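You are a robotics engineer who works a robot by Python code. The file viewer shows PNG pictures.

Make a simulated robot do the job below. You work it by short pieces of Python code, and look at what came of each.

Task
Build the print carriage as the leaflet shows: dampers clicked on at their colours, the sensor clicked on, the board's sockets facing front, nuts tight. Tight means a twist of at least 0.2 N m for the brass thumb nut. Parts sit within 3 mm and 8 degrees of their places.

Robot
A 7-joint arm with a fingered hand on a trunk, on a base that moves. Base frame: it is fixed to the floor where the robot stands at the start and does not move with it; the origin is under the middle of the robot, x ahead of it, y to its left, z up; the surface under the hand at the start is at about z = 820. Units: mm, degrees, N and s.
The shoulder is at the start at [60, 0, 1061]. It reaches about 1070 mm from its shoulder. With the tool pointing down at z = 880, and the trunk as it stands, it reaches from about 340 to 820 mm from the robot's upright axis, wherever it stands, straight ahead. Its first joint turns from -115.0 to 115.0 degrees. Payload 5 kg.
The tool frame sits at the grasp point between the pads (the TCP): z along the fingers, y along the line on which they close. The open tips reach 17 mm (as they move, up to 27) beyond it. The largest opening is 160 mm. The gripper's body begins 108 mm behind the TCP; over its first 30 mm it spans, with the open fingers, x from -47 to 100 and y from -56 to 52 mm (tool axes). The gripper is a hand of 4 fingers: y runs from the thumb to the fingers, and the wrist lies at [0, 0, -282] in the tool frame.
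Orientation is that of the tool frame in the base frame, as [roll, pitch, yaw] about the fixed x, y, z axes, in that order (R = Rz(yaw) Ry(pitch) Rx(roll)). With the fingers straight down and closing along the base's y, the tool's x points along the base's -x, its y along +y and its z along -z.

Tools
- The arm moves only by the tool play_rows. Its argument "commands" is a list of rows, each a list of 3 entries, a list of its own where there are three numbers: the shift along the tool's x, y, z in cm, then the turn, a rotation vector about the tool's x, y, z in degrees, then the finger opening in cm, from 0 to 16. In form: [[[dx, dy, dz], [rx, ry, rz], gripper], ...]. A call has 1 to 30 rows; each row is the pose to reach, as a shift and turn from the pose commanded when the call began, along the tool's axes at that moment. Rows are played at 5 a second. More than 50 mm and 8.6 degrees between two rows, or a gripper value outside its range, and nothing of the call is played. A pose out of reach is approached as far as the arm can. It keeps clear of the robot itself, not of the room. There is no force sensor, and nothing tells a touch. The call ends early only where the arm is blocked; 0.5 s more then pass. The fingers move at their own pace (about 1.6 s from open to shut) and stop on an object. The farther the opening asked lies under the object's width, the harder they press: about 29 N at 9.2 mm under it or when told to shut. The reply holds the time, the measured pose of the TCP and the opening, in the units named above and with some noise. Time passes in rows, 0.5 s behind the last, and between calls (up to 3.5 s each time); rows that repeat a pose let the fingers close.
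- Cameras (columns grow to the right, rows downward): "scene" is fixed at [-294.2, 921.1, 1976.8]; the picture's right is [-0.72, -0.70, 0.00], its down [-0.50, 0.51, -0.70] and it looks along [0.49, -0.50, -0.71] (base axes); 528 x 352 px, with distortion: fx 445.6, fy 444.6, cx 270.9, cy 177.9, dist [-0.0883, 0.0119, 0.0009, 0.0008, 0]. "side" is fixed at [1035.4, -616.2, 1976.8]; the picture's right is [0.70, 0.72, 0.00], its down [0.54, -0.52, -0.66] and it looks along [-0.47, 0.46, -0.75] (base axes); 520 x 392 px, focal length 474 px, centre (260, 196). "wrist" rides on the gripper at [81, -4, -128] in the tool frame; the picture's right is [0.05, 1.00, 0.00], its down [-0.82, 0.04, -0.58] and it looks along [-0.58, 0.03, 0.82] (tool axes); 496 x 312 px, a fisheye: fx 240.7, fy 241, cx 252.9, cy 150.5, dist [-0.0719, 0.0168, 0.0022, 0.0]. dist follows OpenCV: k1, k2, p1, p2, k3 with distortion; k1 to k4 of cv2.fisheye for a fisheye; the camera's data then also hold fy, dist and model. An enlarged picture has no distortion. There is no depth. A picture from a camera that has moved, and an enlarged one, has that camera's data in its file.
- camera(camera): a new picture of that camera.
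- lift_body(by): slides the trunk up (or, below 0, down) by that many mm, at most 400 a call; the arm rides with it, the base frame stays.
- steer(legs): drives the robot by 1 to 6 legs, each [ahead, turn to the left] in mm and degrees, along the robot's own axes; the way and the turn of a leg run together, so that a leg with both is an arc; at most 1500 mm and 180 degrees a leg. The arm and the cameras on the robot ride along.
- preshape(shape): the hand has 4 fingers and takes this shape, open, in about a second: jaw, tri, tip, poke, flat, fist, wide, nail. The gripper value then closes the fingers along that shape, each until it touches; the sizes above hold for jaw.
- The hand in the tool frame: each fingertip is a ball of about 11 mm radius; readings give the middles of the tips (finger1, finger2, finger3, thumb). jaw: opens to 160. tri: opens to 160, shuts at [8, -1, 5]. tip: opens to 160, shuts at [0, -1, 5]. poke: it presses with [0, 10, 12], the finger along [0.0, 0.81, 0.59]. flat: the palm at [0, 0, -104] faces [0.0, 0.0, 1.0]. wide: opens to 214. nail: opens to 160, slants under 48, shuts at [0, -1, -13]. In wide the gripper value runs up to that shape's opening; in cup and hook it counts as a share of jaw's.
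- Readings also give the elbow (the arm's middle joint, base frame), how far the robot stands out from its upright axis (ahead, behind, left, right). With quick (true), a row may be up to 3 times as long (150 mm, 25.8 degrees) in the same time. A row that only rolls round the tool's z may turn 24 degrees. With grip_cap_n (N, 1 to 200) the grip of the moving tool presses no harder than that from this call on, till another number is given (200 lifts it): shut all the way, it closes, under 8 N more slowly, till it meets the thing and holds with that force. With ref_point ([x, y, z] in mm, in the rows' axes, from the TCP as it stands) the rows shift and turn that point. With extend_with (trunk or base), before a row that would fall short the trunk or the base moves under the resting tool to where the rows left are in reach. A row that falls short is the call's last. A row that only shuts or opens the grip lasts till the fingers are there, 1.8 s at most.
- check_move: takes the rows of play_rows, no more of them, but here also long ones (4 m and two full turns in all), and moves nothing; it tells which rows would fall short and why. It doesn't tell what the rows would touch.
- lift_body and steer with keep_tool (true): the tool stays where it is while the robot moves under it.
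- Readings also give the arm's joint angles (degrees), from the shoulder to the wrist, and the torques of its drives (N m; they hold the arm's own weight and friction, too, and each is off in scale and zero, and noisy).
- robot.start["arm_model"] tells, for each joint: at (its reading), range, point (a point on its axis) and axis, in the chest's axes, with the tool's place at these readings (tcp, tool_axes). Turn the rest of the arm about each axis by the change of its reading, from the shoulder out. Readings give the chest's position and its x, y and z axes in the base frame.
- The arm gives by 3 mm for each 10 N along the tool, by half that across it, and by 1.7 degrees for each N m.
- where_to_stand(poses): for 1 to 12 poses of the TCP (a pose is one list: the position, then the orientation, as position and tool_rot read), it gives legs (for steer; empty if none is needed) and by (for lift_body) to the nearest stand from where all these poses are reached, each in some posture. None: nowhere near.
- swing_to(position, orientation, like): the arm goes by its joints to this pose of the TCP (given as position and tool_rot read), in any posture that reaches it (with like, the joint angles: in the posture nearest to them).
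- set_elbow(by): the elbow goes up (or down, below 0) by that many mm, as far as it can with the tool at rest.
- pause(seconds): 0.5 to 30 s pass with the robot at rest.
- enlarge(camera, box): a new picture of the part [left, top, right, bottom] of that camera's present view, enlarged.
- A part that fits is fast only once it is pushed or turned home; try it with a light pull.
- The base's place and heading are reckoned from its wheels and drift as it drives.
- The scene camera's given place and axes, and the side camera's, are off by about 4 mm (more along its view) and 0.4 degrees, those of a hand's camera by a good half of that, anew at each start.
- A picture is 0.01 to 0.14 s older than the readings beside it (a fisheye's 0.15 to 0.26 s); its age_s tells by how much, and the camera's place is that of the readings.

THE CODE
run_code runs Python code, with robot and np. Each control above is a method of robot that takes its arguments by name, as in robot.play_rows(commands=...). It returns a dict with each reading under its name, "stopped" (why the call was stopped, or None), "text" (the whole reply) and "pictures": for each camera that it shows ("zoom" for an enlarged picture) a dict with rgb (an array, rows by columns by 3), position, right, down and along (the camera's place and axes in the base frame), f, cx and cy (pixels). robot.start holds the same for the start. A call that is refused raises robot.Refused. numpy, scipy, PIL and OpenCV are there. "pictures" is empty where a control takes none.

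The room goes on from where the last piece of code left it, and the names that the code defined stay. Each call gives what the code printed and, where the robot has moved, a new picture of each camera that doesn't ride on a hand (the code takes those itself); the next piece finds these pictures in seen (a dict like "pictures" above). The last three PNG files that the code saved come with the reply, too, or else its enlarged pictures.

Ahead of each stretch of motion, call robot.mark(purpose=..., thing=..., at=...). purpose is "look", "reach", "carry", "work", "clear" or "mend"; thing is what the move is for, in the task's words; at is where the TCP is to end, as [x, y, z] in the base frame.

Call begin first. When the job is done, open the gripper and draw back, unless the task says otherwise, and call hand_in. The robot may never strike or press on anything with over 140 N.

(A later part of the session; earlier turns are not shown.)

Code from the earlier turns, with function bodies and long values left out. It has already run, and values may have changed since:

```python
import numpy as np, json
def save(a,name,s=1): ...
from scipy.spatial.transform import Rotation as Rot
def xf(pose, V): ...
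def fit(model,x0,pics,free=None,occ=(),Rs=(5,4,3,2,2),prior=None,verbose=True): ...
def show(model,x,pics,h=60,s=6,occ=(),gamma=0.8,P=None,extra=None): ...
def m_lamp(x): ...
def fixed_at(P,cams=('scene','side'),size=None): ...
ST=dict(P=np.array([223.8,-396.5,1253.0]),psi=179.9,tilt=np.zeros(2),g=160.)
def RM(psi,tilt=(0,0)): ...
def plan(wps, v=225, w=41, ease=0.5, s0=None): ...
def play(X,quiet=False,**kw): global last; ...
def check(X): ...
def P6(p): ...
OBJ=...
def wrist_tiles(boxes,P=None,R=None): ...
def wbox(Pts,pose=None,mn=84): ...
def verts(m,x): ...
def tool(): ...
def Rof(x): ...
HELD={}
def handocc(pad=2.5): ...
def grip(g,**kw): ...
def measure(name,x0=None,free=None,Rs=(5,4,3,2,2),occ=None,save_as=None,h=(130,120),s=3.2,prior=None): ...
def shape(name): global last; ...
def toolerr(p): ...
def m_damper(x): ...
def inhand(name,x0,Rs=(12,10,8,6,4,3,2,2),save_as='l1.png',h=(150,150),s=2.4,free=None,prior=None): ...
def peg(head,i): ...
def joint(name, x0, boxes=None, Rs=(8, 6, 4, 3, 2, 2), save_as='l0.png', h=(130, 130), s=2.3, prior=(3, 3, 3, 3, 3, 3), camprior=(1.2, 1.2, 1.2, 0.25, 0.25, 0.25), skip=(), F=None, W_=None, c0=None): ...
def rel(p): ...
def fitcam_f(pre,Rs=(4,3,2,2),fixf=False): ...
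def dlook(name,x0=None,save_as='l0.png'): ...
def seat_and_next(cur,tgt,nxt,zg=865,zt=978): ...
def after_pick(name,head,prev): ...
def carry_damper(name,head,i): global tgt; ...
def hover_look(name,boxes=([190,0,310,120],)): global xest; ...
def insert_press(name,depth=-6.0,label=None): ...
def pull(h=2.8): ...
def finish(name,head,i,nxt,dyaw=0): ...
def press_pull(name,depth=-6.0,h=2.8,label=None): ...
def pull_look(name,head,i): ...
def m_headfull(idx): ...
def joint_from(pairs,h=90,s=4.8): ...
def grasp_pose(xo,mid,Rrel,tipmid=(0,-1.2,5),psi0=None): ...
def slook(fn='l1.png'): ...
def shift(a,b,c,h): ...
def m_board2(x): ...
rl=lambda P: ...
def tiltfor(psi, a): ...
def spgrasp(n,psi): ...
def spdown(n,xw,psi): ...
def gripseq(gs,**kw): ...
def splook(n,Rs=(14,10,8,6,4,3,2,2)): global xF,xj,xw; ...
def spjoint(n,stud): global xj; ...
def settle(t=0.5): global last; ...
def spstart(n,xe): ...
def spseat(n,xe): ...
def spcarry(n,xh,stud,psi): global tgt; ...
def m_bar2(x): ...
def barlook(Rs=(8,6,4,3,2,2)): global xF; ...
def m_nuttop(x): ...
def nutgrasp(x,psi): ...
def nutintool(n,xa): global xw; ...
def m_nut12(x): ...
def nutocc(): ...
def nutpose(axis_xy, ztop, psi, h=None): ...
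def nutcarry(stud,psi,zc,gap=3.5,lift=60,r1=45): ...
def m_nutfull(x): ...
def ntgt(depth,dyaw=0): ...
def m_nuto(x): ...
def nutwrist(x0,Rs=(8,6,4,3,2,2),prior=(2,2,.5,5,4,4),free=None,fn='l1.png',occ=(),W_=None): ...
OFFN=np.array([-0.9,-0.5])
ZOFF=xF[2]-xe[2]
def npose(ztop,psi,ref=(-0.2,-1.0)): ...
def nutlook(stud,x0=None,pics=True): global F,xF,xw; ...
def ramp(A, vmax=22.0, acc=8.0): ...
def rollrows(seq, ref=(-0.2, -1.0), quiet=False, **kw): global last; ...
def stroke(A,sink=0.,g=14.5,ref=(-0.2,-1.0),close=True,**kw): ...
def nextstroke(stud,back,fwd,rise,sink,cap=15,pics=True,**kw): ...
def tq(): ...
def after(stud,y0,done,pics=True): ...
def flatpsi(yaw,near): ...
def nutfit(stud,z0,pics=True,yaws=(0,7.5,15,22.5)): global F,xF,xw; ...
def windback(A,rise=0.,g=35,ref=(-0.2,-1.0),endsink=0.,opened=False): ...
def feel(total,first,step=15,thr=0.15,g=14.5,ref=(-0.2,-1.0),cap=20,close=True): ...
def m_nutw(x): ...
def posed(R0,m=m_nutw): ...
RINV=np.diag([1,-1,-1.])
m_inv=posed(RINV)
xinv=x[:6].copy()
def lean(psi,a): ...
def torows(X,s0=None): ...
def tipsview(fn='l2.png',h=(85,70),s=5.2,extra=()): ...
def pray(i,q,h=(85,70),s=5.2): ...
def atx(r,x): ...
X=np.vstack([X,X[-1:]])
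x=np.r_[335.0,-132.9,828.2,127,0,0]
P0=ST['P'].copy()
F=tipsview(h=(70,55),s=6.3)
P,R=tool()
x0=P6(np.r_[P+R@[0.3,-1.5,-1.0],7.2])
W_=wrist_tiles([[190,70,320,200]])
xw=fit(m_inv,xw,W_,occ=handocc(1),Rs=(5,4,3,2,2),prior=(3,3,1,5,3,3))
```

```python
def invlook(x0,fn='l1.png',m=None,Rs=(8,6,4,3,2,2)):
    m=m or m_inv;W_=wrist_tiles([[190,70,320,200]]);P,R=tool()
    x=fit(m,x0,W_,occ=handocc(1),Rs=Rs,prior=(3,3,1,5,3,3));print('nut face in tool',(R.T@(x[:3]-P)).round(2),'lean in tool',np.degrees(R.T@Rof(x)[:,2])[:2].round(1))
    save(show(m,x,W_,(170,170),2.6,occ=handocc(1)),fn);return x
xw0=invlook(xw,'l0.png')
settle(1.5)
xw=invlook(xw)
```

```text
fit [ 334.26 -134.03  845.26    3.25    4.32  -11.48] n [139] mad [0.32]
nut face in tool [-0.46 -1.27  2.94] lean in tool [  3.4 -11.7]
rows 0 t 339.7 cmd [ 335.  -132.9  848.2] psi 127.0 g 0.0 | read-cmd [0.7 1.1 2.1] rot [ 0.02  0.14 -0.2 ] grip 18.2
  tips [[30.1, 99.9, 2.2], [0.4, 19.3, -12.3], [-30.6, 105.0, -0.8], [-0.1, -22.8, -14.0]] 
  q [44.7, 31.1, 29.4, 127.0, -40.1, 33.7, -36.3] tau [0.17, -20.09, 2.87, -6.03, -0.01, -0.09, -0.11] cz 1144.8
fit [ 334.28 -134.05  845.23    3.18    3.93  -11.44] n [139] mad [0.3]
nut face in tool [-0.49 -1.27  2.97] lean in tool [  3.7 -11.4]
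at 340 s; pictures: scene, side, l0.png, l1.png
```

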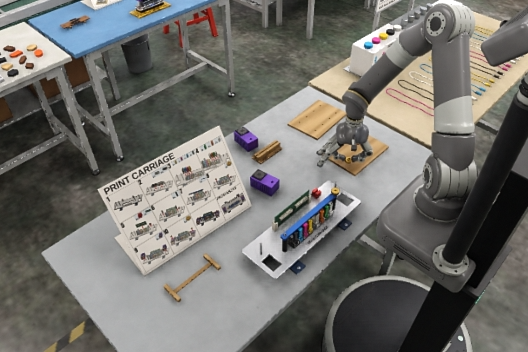

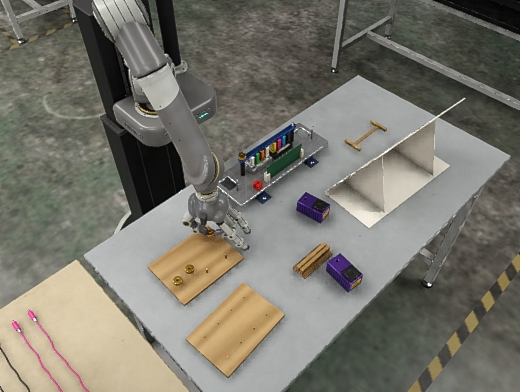

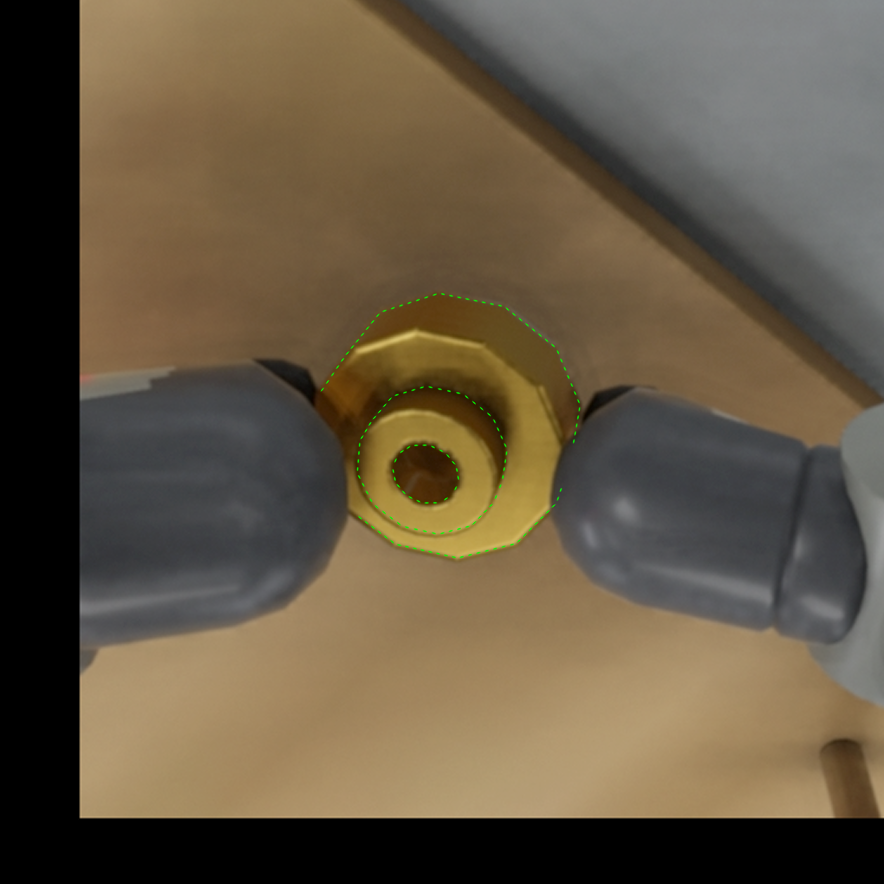

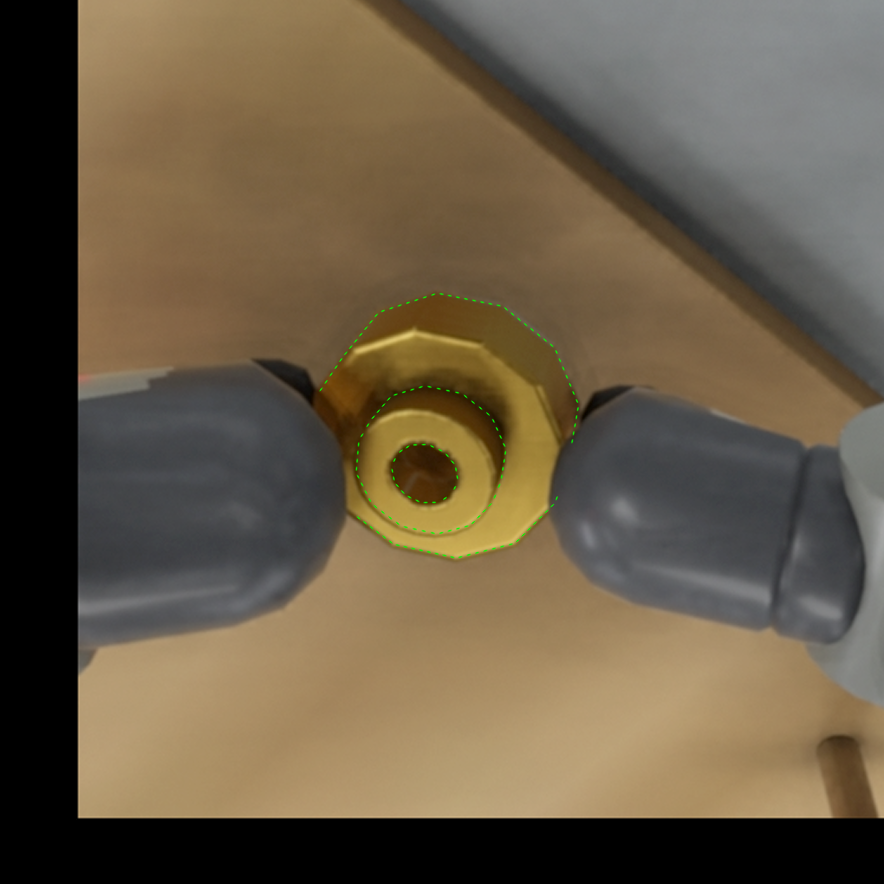

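```python
OBJ['lamp1']=(m_lamp,measure('lamp1',free=[0,1,3],Rs=(3,2,2)))
P,R=tool();HN=dict(t=R.T@(xw[:3]-P)+[0,0,-0.6],R=R.T@Rof(xw)@RINV)   # flat face and nut axes in the tool
def hn():
    P,R=tool();return P+R@HN['t'],R@HN['R']
ZL=821.7+49.7;Cs=xf(OBJ['lamp1'][1],[34,11,49.7+12.5]);print(Cs)
def tool_for_centre(C,psi,a):
    R=RM(psi,lean(psi,a));return dict(P=C-R@(HN['t']+HN['R']@[0,0,-4.8]),psi=psi,tilt=lean(psi,a))
g1=tool_for_centre(Cs,96,81);R1=RM(g1['psi'],g1['tilt'])@HN['R'];print(g1,'hub dir',(-R1[:,2]).round(3))
P0=ST['P'].copy()
X=plan([dict(P=P0+[4,10,45],v=60,r=30),dict(P=[385,-10,930],psi=112,tilt=lean(112,34),r=60),dict(g1,P=g1['P']+[0,-4,42],r=22),dict(g1,P=g1['P']+[0,0,9],v=45)],v=105,w=30,ease=0.6)
X=np.vstack([X,X[-1:]]);print(X.round(0))
if check(X):
    robot.mark(purpose='mend',thing='brass thumb nut',at=rl(g1['P']));play(X)
```

```text
fit [474.91 159.64 821.7  189.78   0.     0.  ] n [230, 293] mad [0.28, 0.17]
[443.27155324 143.02721065 883.9       ]
{'P': array([445.23924866, 145.56958213, 883.70770143]), 'psi': 96, 'tilt': array([80.55627352,  8.46680552])} hub dir [-0.098 -0.971  0.217]
[[ 335. -132.  850.  127.    0.    0.    0.]
 [ 336. -131.  856.  127.    0.    0.    0.]
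 [ 337. -129.  865.  127.    0.    0.    0.]
 [ 338. -125.  878.  127.    0.    0.    0.]
 [ 342. -116.  890.  126.    2.    1.    0.]
 [ 348. -102.  900.  124.    6.    2.    0.]
 [ 355.  -84.  906.  122.   11.    4.    0.]
 [ 362.  -66.  912.  119.   16.    6.    0.]
 [ 370.  -48.  917.  117.   21.    8.    0.]
 [ 377.  -30.  922.  115.   26.   10.    0.]
 [ 384.  -11.  925.  113.   32.   11.    0.]
 [ 392.    7.  927.  110.   37.   11.    0.]
 [ 399.   25.  928.  108.   43.   11.    0.]
 [ 406.   42.  929.  106.   48.   11.    0.]
 [ 413.   60.  928.  105.   54.   11.    0.]
 [ 420.   77.  928.  103.   60.   10.    0.]
 [ 427.   94.  927.  101.   65.   10.    0.]
 [ 433.  112.  927.   99.   71.    9.    0.]
 [ 440.  129.  925.   97.   77.    9.    0.]
 [ 444.  140.  916.   96.   80.    9.    0.]
 [ 445.  144.  906.   96.   81.    8.    0.]
 [ 445.  145.  899.   96.   81.    8.    0.]
 [ 445.  145.  894.   96.   81.    8.    0.]
 [ 445.  146.  893.   96.   81.    8.    0.]
 [ 445.  146.  893.   96.   81.    8.    0.]]
25 every row is in reach
rows 25 t 344.8 cmd [445.2 145.6 892.7] psi 96.0 g 0.0 | read-cmd [0.9 0.2 1.1] rot [-0.11  0.08  0.09] grip 18.2
  tips [[30.1, 99.9, 2.2], [0.4, 19.3, -12.3], [-29.6, 104.8, 1.1], [-0.1, -22.8, -14.0]] 
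  q [51.1, 80.4, 50.4, 94.2, 2.1, 72.0, -60.5] tau [0.3, -26.34, 12.31, -0.64, 1.4, 1.41, -0.13] cz 1145.3
at 345 s; pictures: scene, side, 846_zoom.png, 847_zoom.png
```

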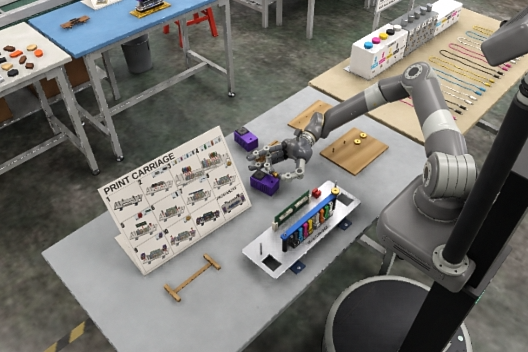

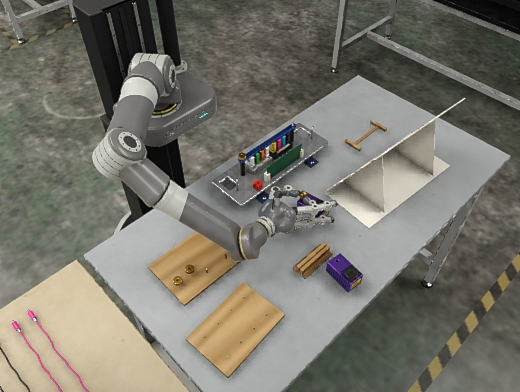

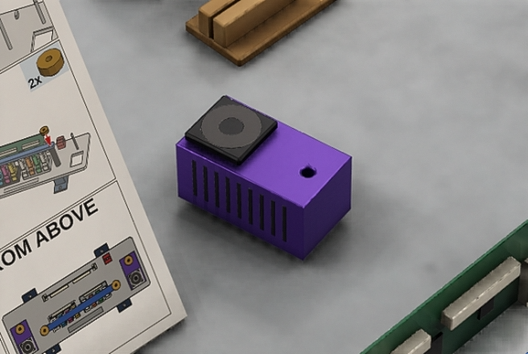

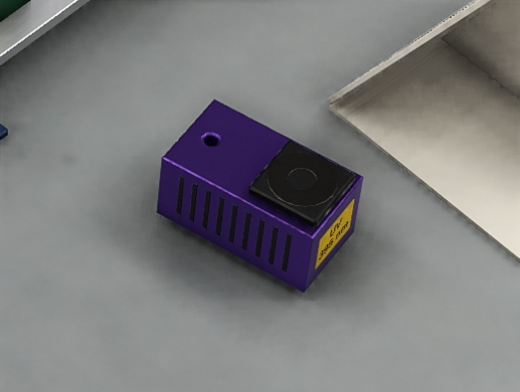

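```python
def m_at(O,R0,m=m_nutw):
    # small world-axes correction (dx,dy,dz,rx,ry,rz) about the pose O,R0
    def f(x):
        Rr=Rot.from_rotvec(np.radians(x[3:6])).as_matrix()@R0;S,C=m(np.zeros(6));return [V@Rr.T+O+x[:3] for V in S],[V@Rr.T+O+x[:3] for V in C]
    return f
def upd(O,R0,x): return O+x[:3],Rot.from_rotvec(np.radians(x[3:6])).as_matrix()@R0
def anylook(O,R0,Rs=(8,6,4,3,2,2),h=(70,55),s=6.3,wrist=True):
    global F
    out=[]
    if wrist:
        m=m_at(O,R0);W_=wrist_tiles([wbox(verts(m,np.zeros(6)),mn=120)])
        x=fit(m,np.zeros(6),W_,occ=handocc(1),Rs=Rs,prior=(2,2,2,4,4,4));save(show(m,x,W_,(170,170),2.6,occ=handocc(1)),'l1.png')
        O,R0=upd(O,R0,x);out.append((O,R0))
    m=m_at(O,R0);F=fixed_at(verts(m,np.zeros(6)))
    x=fit(m,np.zeros(6),F,occ=handocc(1),Rs=(6,5,4,3,2,2),prior=(3,3,3,2,2,2));save(show(m,x,F,h,s,occ=handocc(1)),'l0.png');out.append(upd(O,R0,x))
    for O,R0 in out:
        d=-R0[:,2];V=verts(m_at(O,R0),np.zeros(6))
        print('disc centre',(O+4.8*d).round(2),'hub heading %.1f elev %.1f'%(np.degrees(np.arctan2(d[1],d[0])),np.degrees(np.arcsin(d[2]))),'lowest',V[:,2].min().round(2))
    return out
o=anylook(*hn())
```

```text
fit [ 0.13 -1.24  1.37 -0.43 -0.35 -0.18] n [145] mad [0.25]
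fit [ 0.05  0.33  2.18 -0.79 -0.31 -0.58] n [53, 62] mad [0.21, 0.3]
disc centre [443.38 141.79 894.3 ] hub heading -96.0 elev 12.9 lowest 881.11
disc centre [443.38 142.14 896.54] hub heading -96.7 elev 13.7 lowest 883.35
at 345 s; pictures: l1.png, l0.png
```

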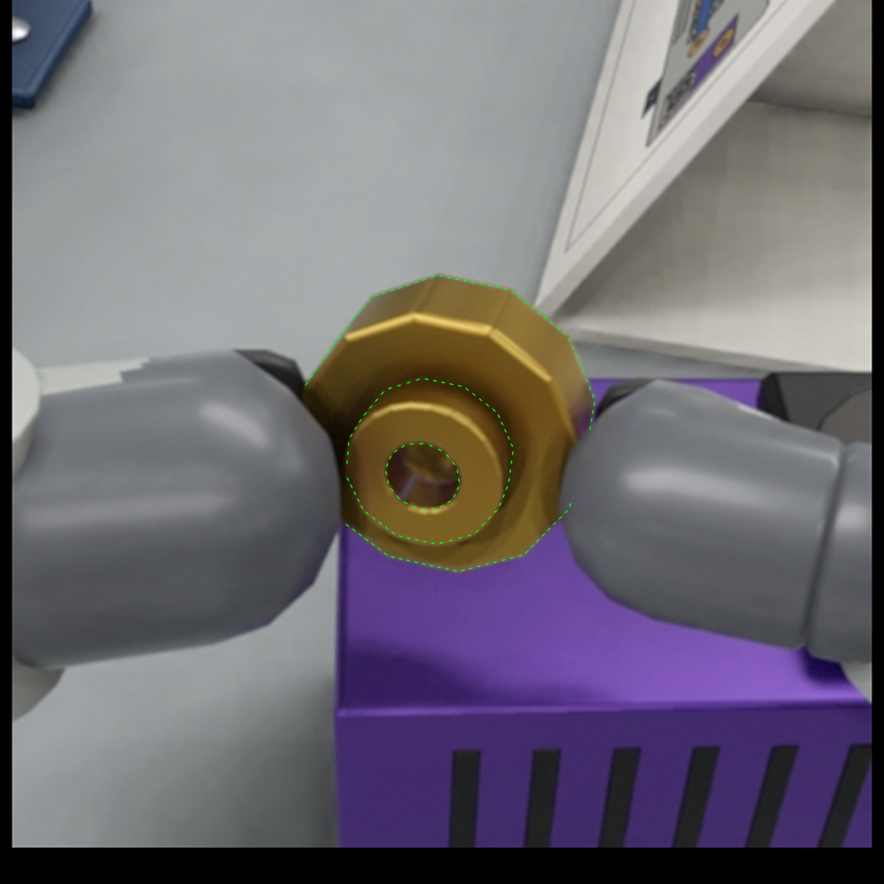

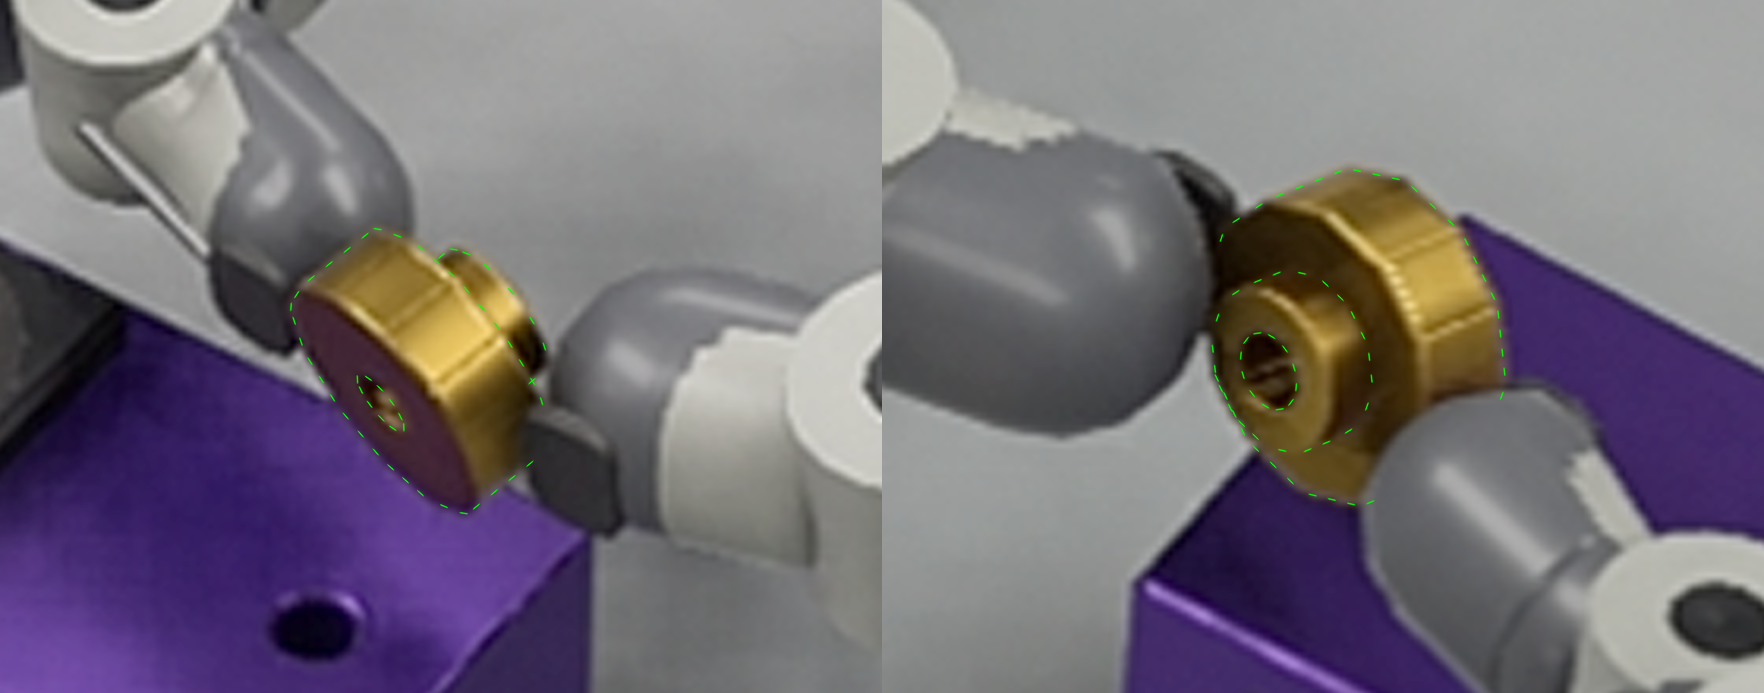

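```python
O,R0=o[1];P,R=tool();HN=dict(t=R.T@(O-P),R=R.T@R0)
g1=tool_for_centre(np.r_[Cs[:2],883.9],96,86.5)
X=plan([dict(g1,P=g1['P']+[0,0,4],v=20,r=2),dict(g1,v=10)],w=12,ease=0.3);X=np.vstack([X,X[-1:]]);print(X.round(1))
if check(X): play(X)
o=anylook(*hn())
```

```text
[[445.2 145.7 891.6  96.   81.3   8.5   0. ]
 [445.2 146.2 888.6  96.   83.3   8.8   0. ]
 [445.1 146.7 885.2  96.   85.4   9.    0. ]
 [445.1 146.8 882.7  96.   86.    9.    0. ]
 [445.1 146.8 881.   96.   86.    9.    0. ]
 [445.1 146.8 880.4  96.   86.    9.    0. ]
 [445.1 146.8 880.4  96.   86.    9.    0. ]]
7 every row is in reach
rows 7 t 346.7 cmd [445.1 146.8 880.4] psi 96.0 g 0.0 | read-cmd [0.5 0.5 2.2] rot [0.09 0.06 0.1 ] grip 17.5
  tips [[30.5, 108.4, -2.6], [0.4, 19.3, -12.3], [-29.6, 112.2, -3.4], [-0.1, -22.8, -14.0]] 
  q [51.1, 86.0, 50.4, 90.7, 0.9, 76.3, -64.0] tau [0.31, -25.51, 10.73, -0.34, 0.71, 0.74, -0.21] cz 1145.4
fit [ 0.69 -0.34 -0.31 12.65 -1.86 -5.32] n [129] mad [0.45]
fit [-1.95  0.53  1.2   8.42  1.21 -3.15] n [42, 48] mad [0.34, 0.54]
disc centre [443.52 142.73 882.52] hub heading -101.8 elev -4.5 lowest 869.62
disc centre [441.3  143.42 883.07] hub heading -105.4 elev -12.4 lowest 869.7
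at 347 s; pictures: scene, side, l1.png, l0.png
```

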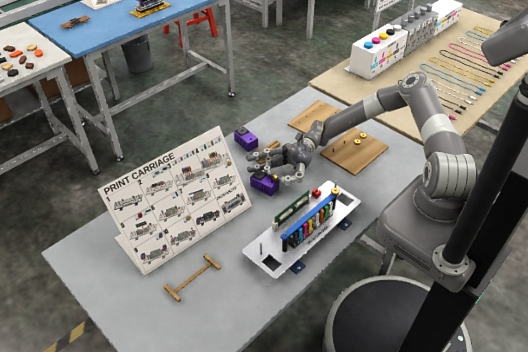

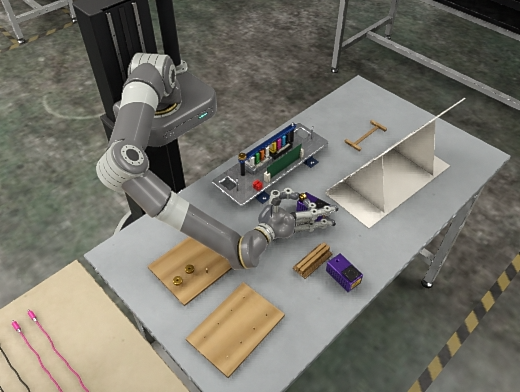

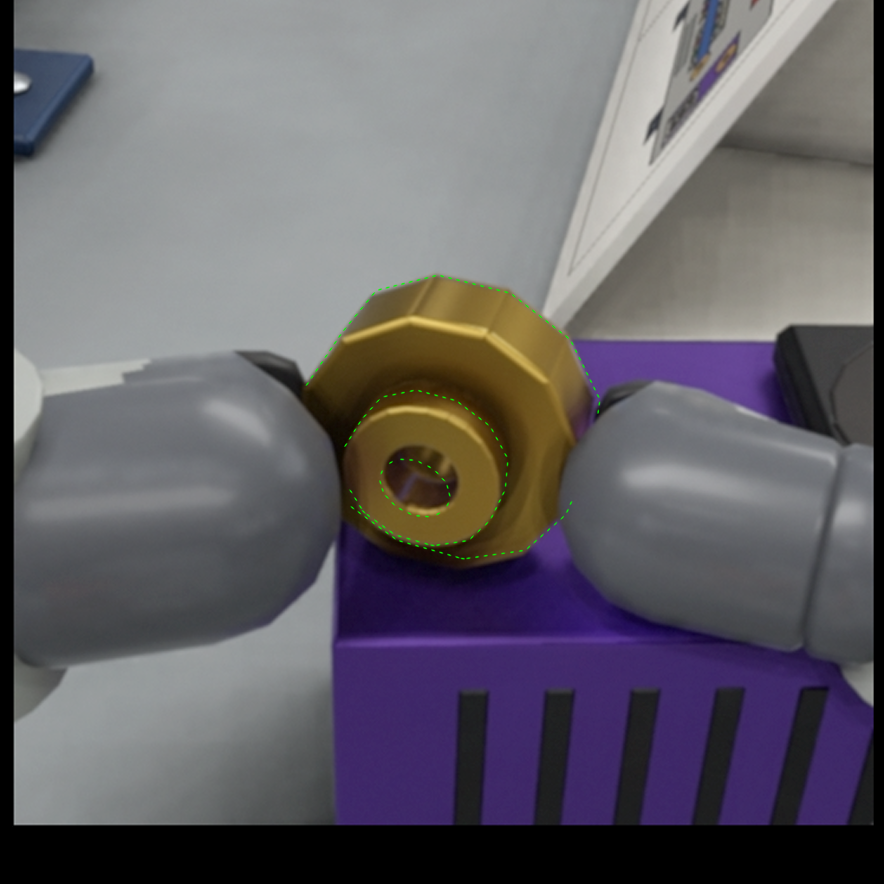

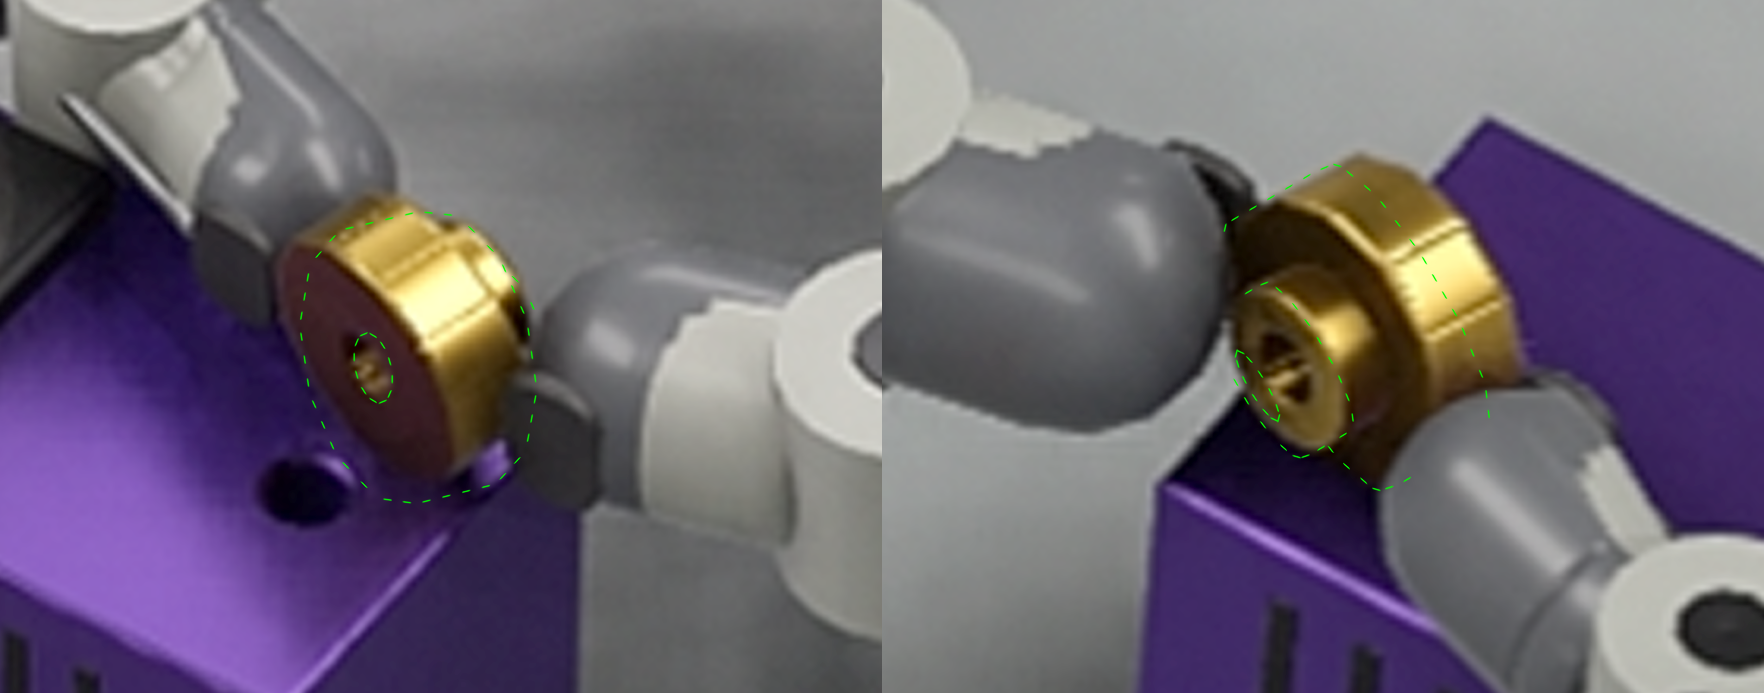

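```python
O,R0=hn();o=anylook(O+[0,0,0.7],R0,wrist=False)
xl=measure('lamp1',free=[0,1,3],Rs=(3,2,2))
```

```text
fit [-0.84  0.7   0.17  2.49  0.52  0.64] n [51, 56] mad [0.29, 0.26]
disc centre [442.49 143.7  884.57] hub heading -95.7 elev 5.9 lowest 871.56
fit [474.82 159.74 821.7  189.71   0.     0.  ] n [199, 137] mad [0.38, 0.23]
at 347 s; pictures: l0.png
```

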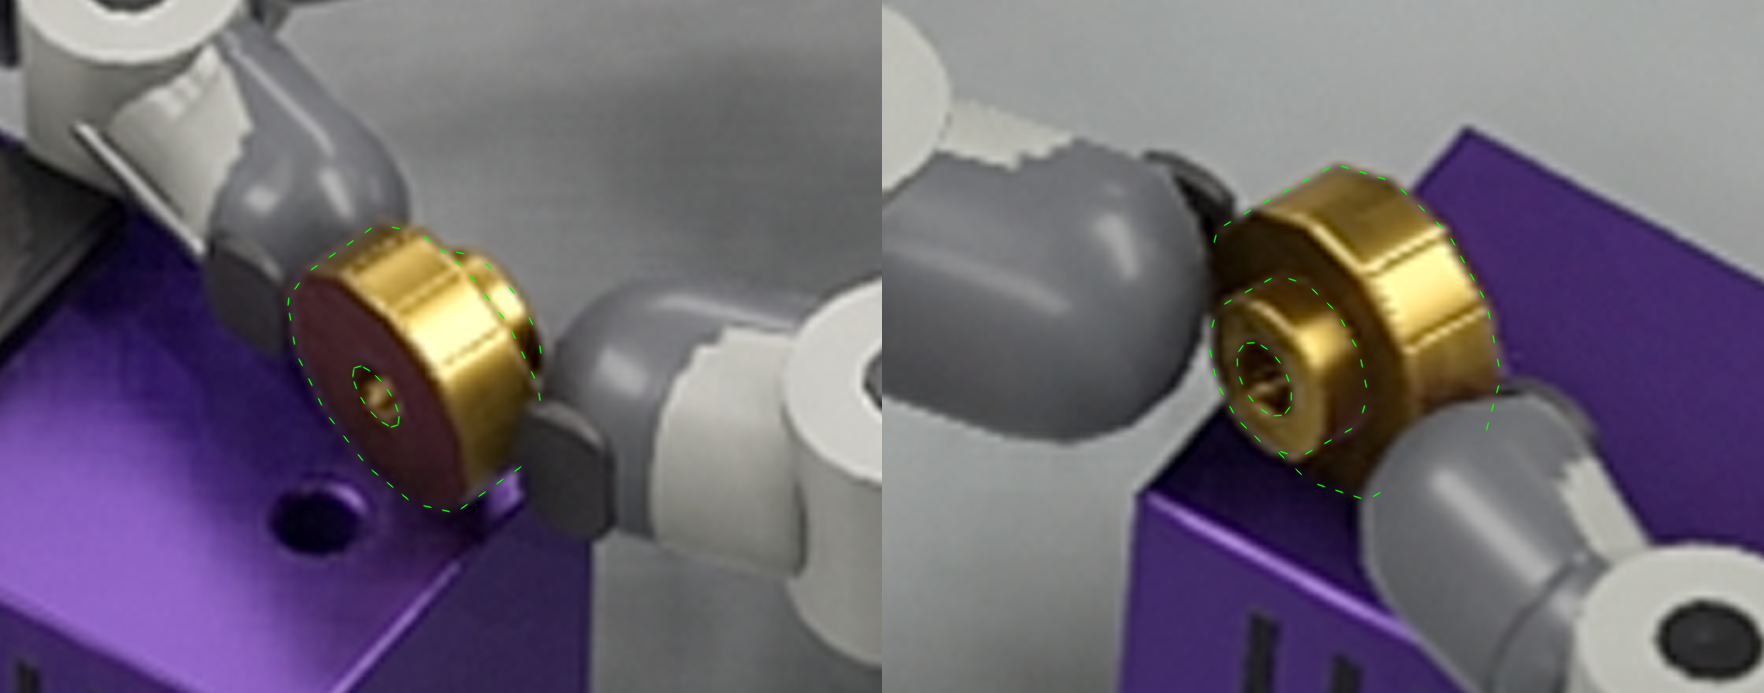

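```python
O,R0=o[0];dn=R0.T@[0,0,-1.];print('angle of the down direction off a flat',((np.degrees(np.arctan2(dn[1],dn[0]))+15)%30-15).round(1))
gripseq([31,31])
o=anylook(O,R0,wrist=False)
```

```text
angle of the down direction off a flat -2.8
rows 2 t 348.4 cmd [445.1 146.8 880.4] psi 96.0 g 31.0 | read-cmd [0.2 0.6 2.2] rot [ 0.01 -0.1   0.  ] grip 33.4
  tips [[29.8, 121.4, -13.0], [0.1, 27.5, -12.0], [-30.1, 123.7, -15.1], [0.2, -28.4, -13.5]] 
  q [51.1, 86.0, 50.5, 90.9, 0.9, 76.1, -64.1] tau [0.11, -25.57, 10.41, -0.74, 0.9, 0.72, -0.11] cz 1145.3
fit [ 4.3  -0.67 -0.64  7.14 19.53 -3.99] n [59, 70] mad [0.33, 0.39]
disc centre [446.56 143.03 883.54] hub heading -98.5 elev 1.2 lowest 870.66
at 348 s; pictures: scene, side, l0.png
```

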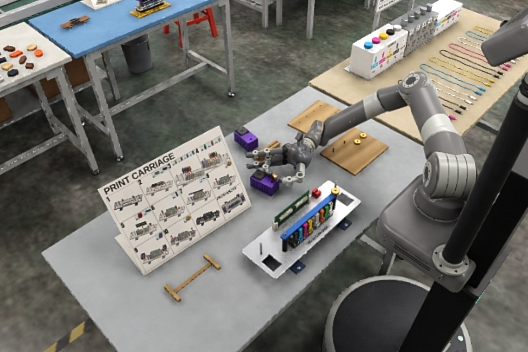

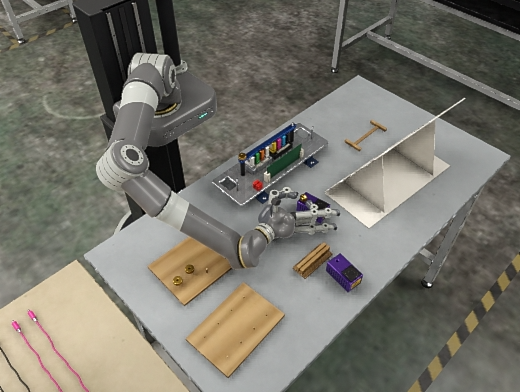

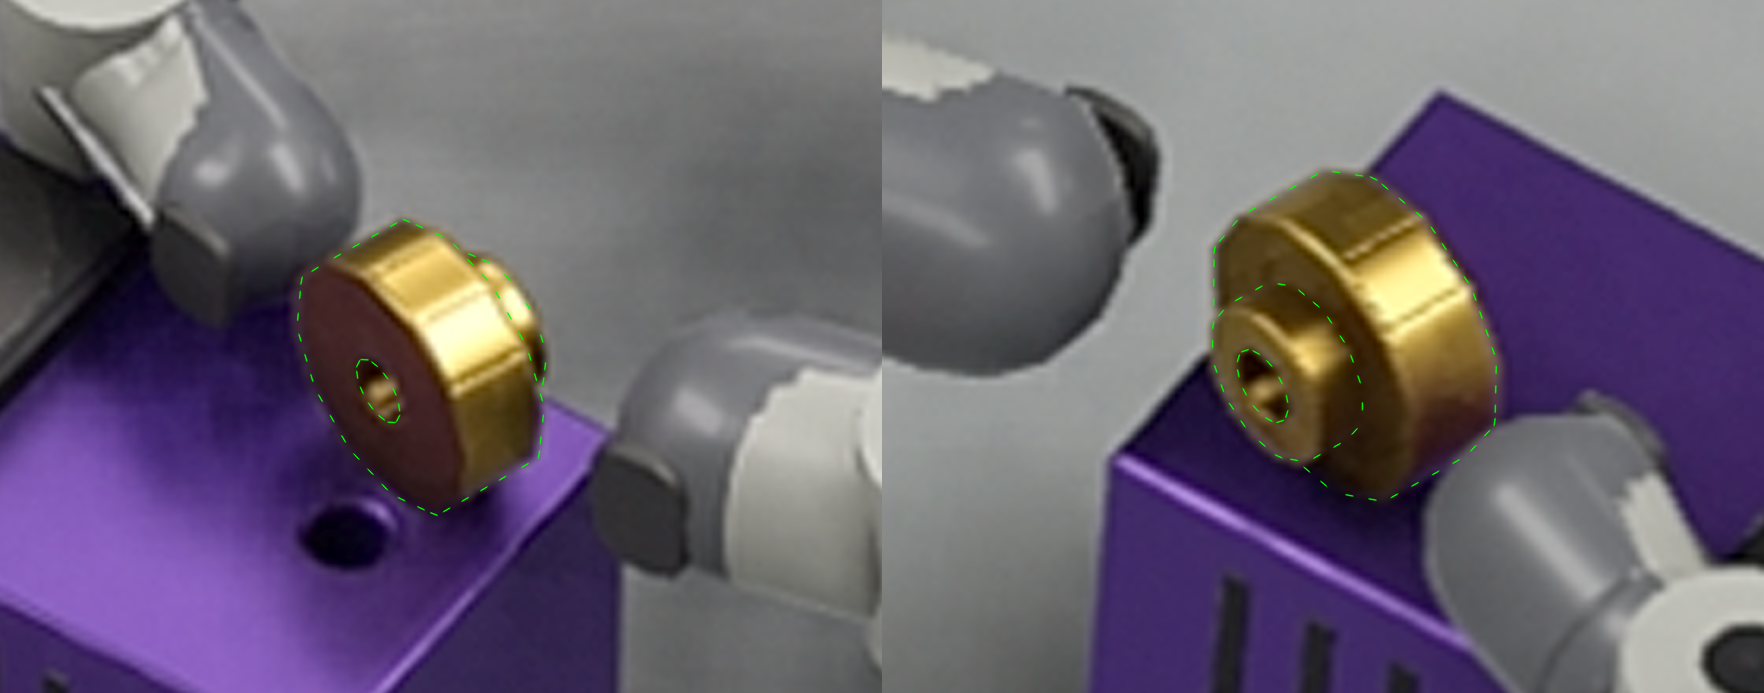

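```python
P0=ST['P'].copy();ps=82
hov=np.array([449,150,945.])
X=plan([dict(P=P0+[1,-9,5],v=25,r=4),dict(P=P0+[2,-16,42],tilt=lean(96,76),v=90,r=22),dict(P=hov+[0,-8,4],psi=85,tilt=lean(85,-10),g=80,r=10),dict(P=hov,psi=ps,tilt=lean(ps,-33),g=100)],ease=0.4)
print(X.round(0))
if check(X): play(X);shape('tip')
O,R0=o[0]
def rimmodel(x):
    # x: disc centre (3), hub heading, roll
    h=np.radians(x[3]);d=np.array([np.cos(h),np.sin(h),0]);z=-d;xx=np.array([0,0,-1.]);R_=np.c_[xx,np.cross(z,xx),z]@Rot.from_euler('z',x[4],degrees=True).as_matrix()
    return np.array(x[:3])-4.8*d,R_
m_rim=lambda x:m_at(*rimmodel(x))(np.zeros(6))
F=fixed_at(np.array([[447,143,884.]]));best=[]
for dx in(-5,0,3,8):
    x=fit(m_rim,[446.5+dx,143,883.9,-98,0],F,occ=handocc(),Rs=(8,6,4,3,2,2));best.append(x)
xr=best[2];save(show(m_rim,xr,F,(70,55),6.3,occ=handocc()),'l0.png')
```

```text
[[445. 146. 881.  96.  86.   9.  31.]
 [446. 143. 883.  96.  86.   9.  31.]
 [446. 137. 889.  96.  85.   9.  31.]
 [447. 134. 906.  96.  79.   8.  31.]
 [447. 133. 916.  95.  71.   8.  35.]
 [447. 133. 922.  94.  63.   7.  39.]
 [448. 134. 927.  93.  55.   6.  43.]
 [448. 135. 930.  92.  47.   6.  47.]
 [448. 136. 934.  91.  39.   5.  52.]
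 [448. 137. 936.  90.  31.   4.  56.]
 [448. 138. 939.  89.  23.   4.  61.]
 [448. 139. 941.  88.  15.   3.  66.]
 [449. 140. 943.  87.   7.   3.  70.]
 [449. 141. 945.  86.  -1.   2.  76.]
 [449. 143. 946.  85.  -9.   2.  81.]
 [449. 145. 946.  84. -17.   3.  87.]
 [449. 147. 946.  83. -25.   4.  93.]
 [449. 149. 945.  82. -31.   4.  98.]
 [449. 150. 945.  82. -33.   5. 100.]]
19 every row is in reach
rows 19 t 352.6 cmd [449. 150. 945.] psi 82.0 g 100.0 | read-cmd [-1.  -0.8  1.5] rot [-0.02 -0.17 -0.19] grip 98.5
  tips [[29.4, 122.8, -12.5], [0.1, 59.9, 7.2], [-30.4, 125.3, -15.0], [-0.2, -62.1, 3.2]] 
  q [-25.2, 41.7, 6.4, 89.1, -56.6, 88.4, 28.1] tau [-0.37, -28.35, -0.23, -9.41, -0.74, 0.44, -0.09] cz 1145.6
rows 0 t 353.5 cmd [449. 150. 945.] psi 82.0 g 160.0 | read-cmd [-1.1 -0.4  1.2] rot [-0.02 -0.17 -0.09] grip 159.7
  tips [[29.4, 122.8, -12.5], [-0.2, 90.9, 7.0], [-30.4, 125.3, -15.0], [-0.8, -91.6, 4.9]] 
  q [-25.2, 41.7, 6.4, 89.1, -56.7, 88.4, 28.0] tau [0.28, -28.54, -0.09, -9.31, -0.67, 0.39, -0.05] cz 1145.6
fit [446.47 143.17 883.61 -97.96   2.61] n [39, 65] mad [0.38, 0.3]
fit [446.54 143.17 883.61 -98.44  -4.66] n [43, 65] mad [0.23, 0.31]
fit [446.54 143.18 883.59 -98.5   -4.87] n [44, 65] mad [0.24, 0.3]
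fit [ 451.56  143.64  878.39 -122.36  -12.1 ] n [33, 48] mad [0.39, 0.51]
at 354 s; pictures: scene, side, l0.png
```

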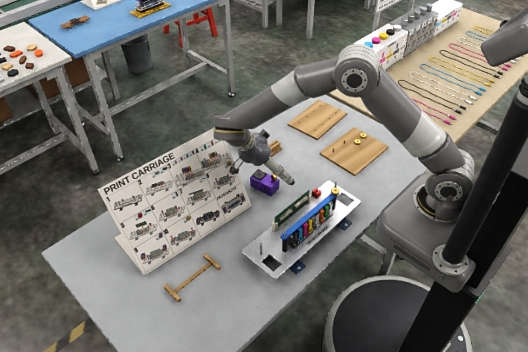

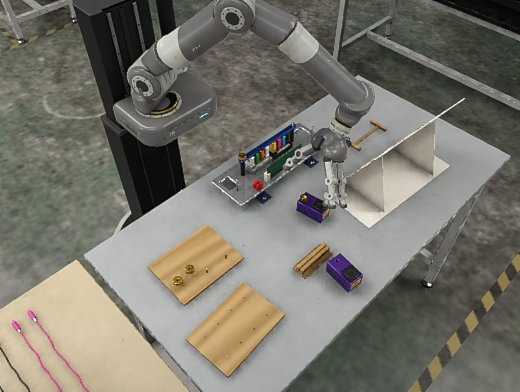

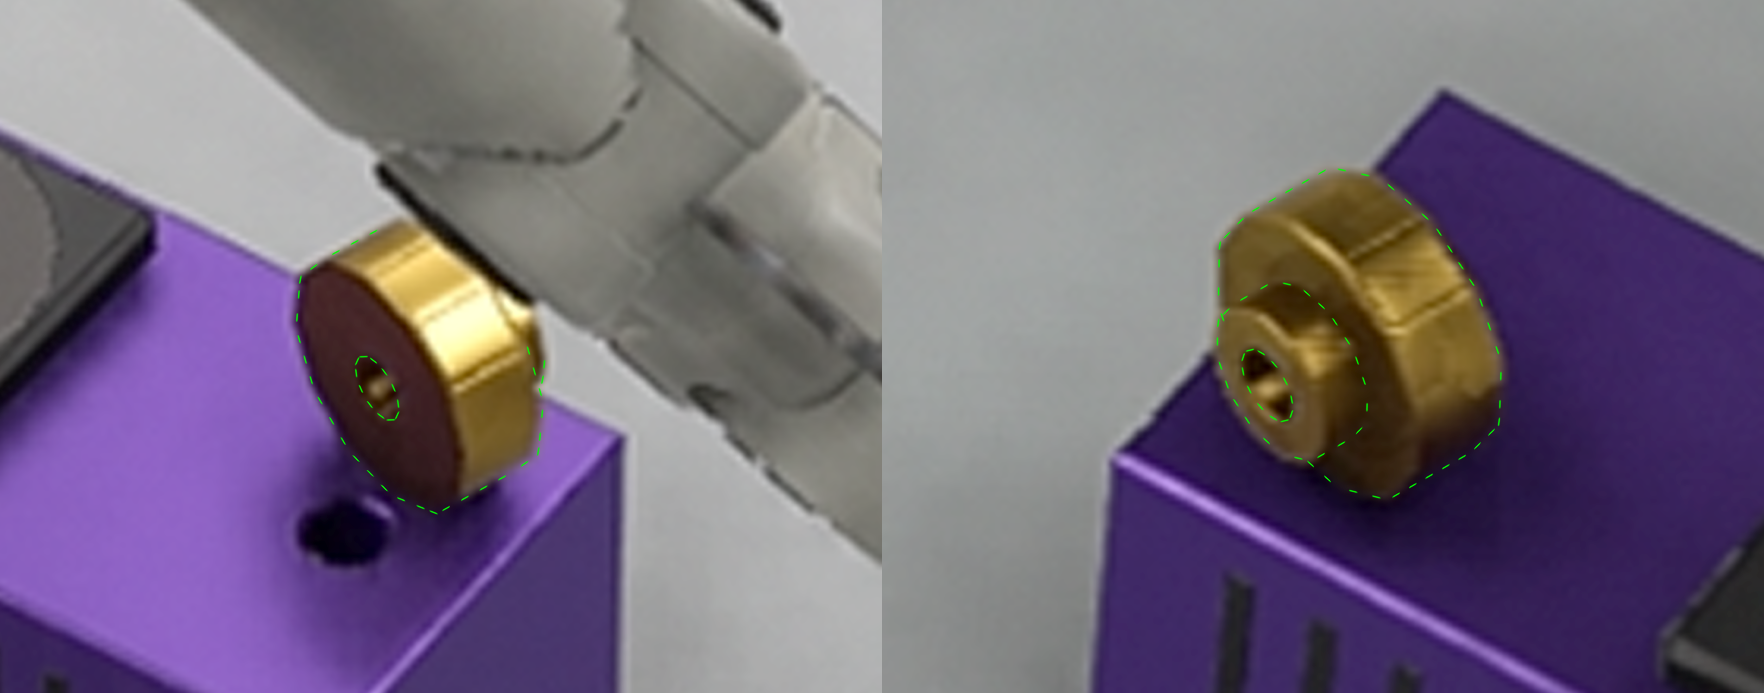

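```python
import inspect
print(xr,HN,HELD,OFFN,ZOFF)
F=tipsview('l2.png',h=(120,100),s=3.6,extra=[verts(m_rim,xr)])
print(last['text'])
```

```text
[446.53657403 143.1780568  883.59303154 -98.50049903  -4.8732992 ] {'t': array([ 2.86911429, -1.18120266,  0.89970282]), 'R': array([[-0.53943232, -0.83768747, -0.085396  ],
       [ 0.81124097, -0.5442024 ,  0.21385005],
       [-0.22561221,  0.04608089,  0.97312676]])} {'name': 'nutD', 't': array([-1.03251287, -2.05660206,  4.3       ]), 'R': array([[-0.90204832, -0.43145258, -0.01254986],
       [-0.42821127,  0.89816965, -0.09963126],
       [ 0.05425807, -0.08449822, -0.99494528]]), 'dyaw': np.float64(-205.5260246595218)} [-0.9 -0.5] 0.8041607387312979
tips (cmd frame) [[538.5 133.4 939.2]
 [357.8 159.4 941.3]]
clock: 353.5
position: [447.9, 149.6, 946.2]
tool_rot: [179.8, 33.0, 81.8]
grip_width: 159.7
shape: tip
fingertips: [[29.4, 122.8, -12.5], [-0.2, 90.9, 7.0], [-30.4, 125.3, -15.0], [-0.8, -91.6, 4.9]]
joint angles: [-25.2, 41.7, 6.4, 89.1, -56.7, 88.4, 28.0]
joint torques: [0.28, -28.54, -0.09, -9.31, -0.67, 0.39, -0.05]
elbow: [197.5, 123.8, 1409.1]
trunk travel left (down, up): [-755.0, 235.0]
robot x, y, heading: [-122.5, -1.1, -0.3]
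stands out: [712.0, 302.0, 367.0, 345.0]
chest position: [-120.7, 1.3, 1145.6]
chest axes: [[1.0, -0.0015, -0.0001], [0.0015, 1.0, -0.0002], [0.0001, 0.0002, 1.0]]
at 354 s; pictures: l2.png
```

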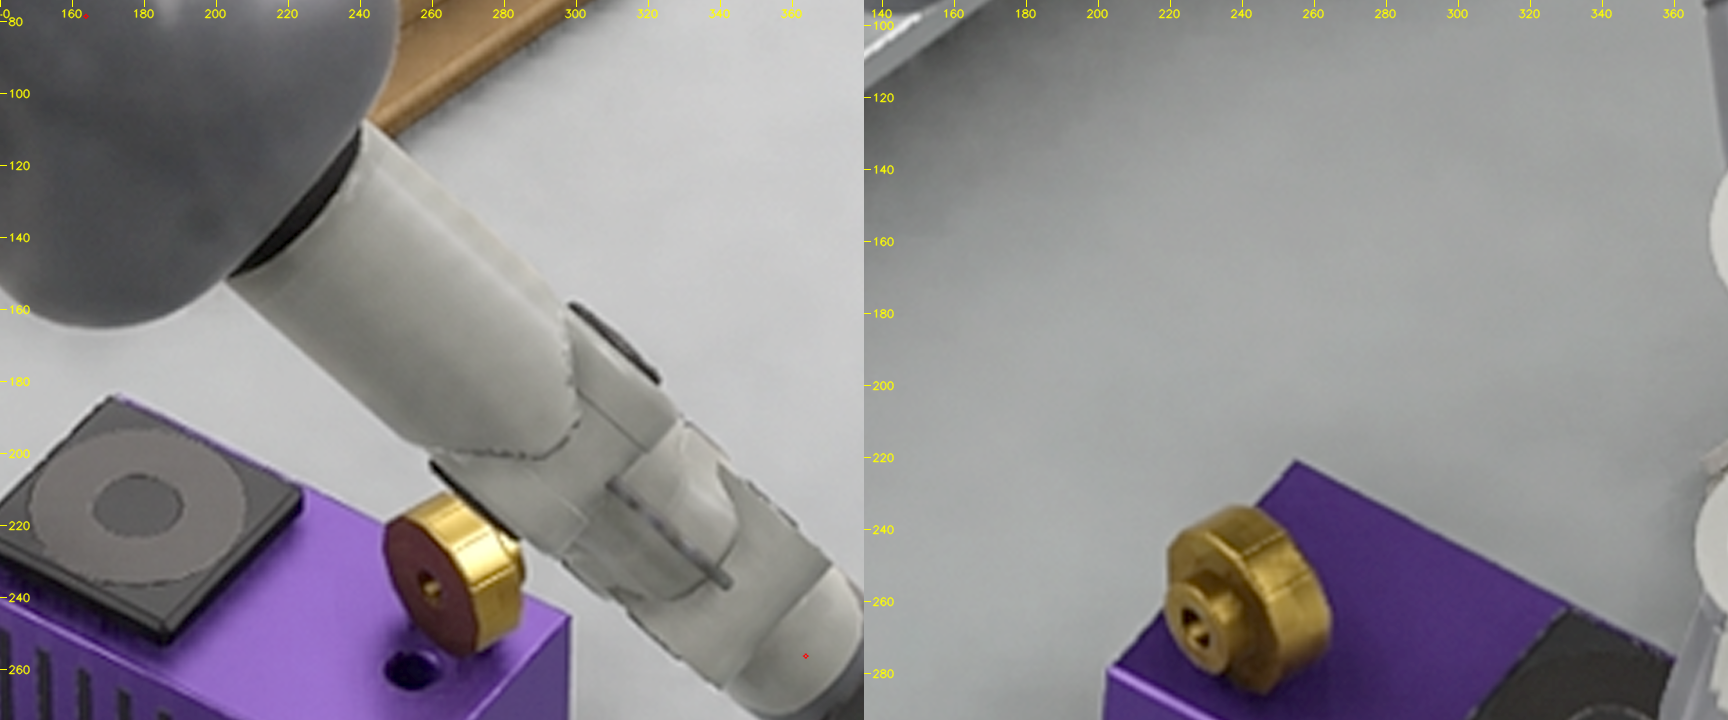

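```python
O,R0=rimmodel(np.r_[xr[:4],0.])
out=anylook(O,R0,wrist=False)
C=np.array([446.5,143.2,883.9])
psi=81.6;R=RM(psi,lean(psi,-33));Pg=C+[0,0,1.2]-R@[0,-1.2,5];print(Pg)
X=plan([dict(P=Pg+[0,0,20],psi=psi,tilt=lean(psi,-33),g=31)],v=120)
X=np.vstack([X,X[-1:]]);print(X.round(1));check(X)
```

```text
fit [ 0.01 -0.03 -0.04 -0.93 -2.64  0.06] n [46, 65] mad [0.26, 0.28]
disc centre [446.55 143.15 883.6 ] hub heading -98.5 elev 0.5 lowest 870.94
[448.0849394  145.71868201 889.29335284]
[[449.  149.9 944.1  82.  -32.7   4.6 156.7]
 [448.9 149.6 941.4  82.  -32.7   4.6 146.9]
 [448.8 149.  936.9  81.9 -32.7   4.6 130.8]
 [448.7 148.4 932.   81.9 -32.7   4.7 113.1]
 [448.5 147.9 927.1  81.8 -32.7   4.7  95.5]
 [448.4 147.3 922.3  81.7 -32.7   4.7  77.8]
 [448.3 146.7 917.4  81.7 -32.7   4.8  60.2]
 [448.2 146.2 912.9  81.6 -32.6   4.8  44.1]
 [448.1 145.8 910.2  81.6 -32.6   4.8  34.3]
 [448.1 145.7 909.3  81.6 -32.6   4.8  31. ]
 [448.1 145.7 909.3  81.6 -32.6   4.8  31. ]]
11 every row is in reach
at 354 s; pictures: scene, side, l0.png
```

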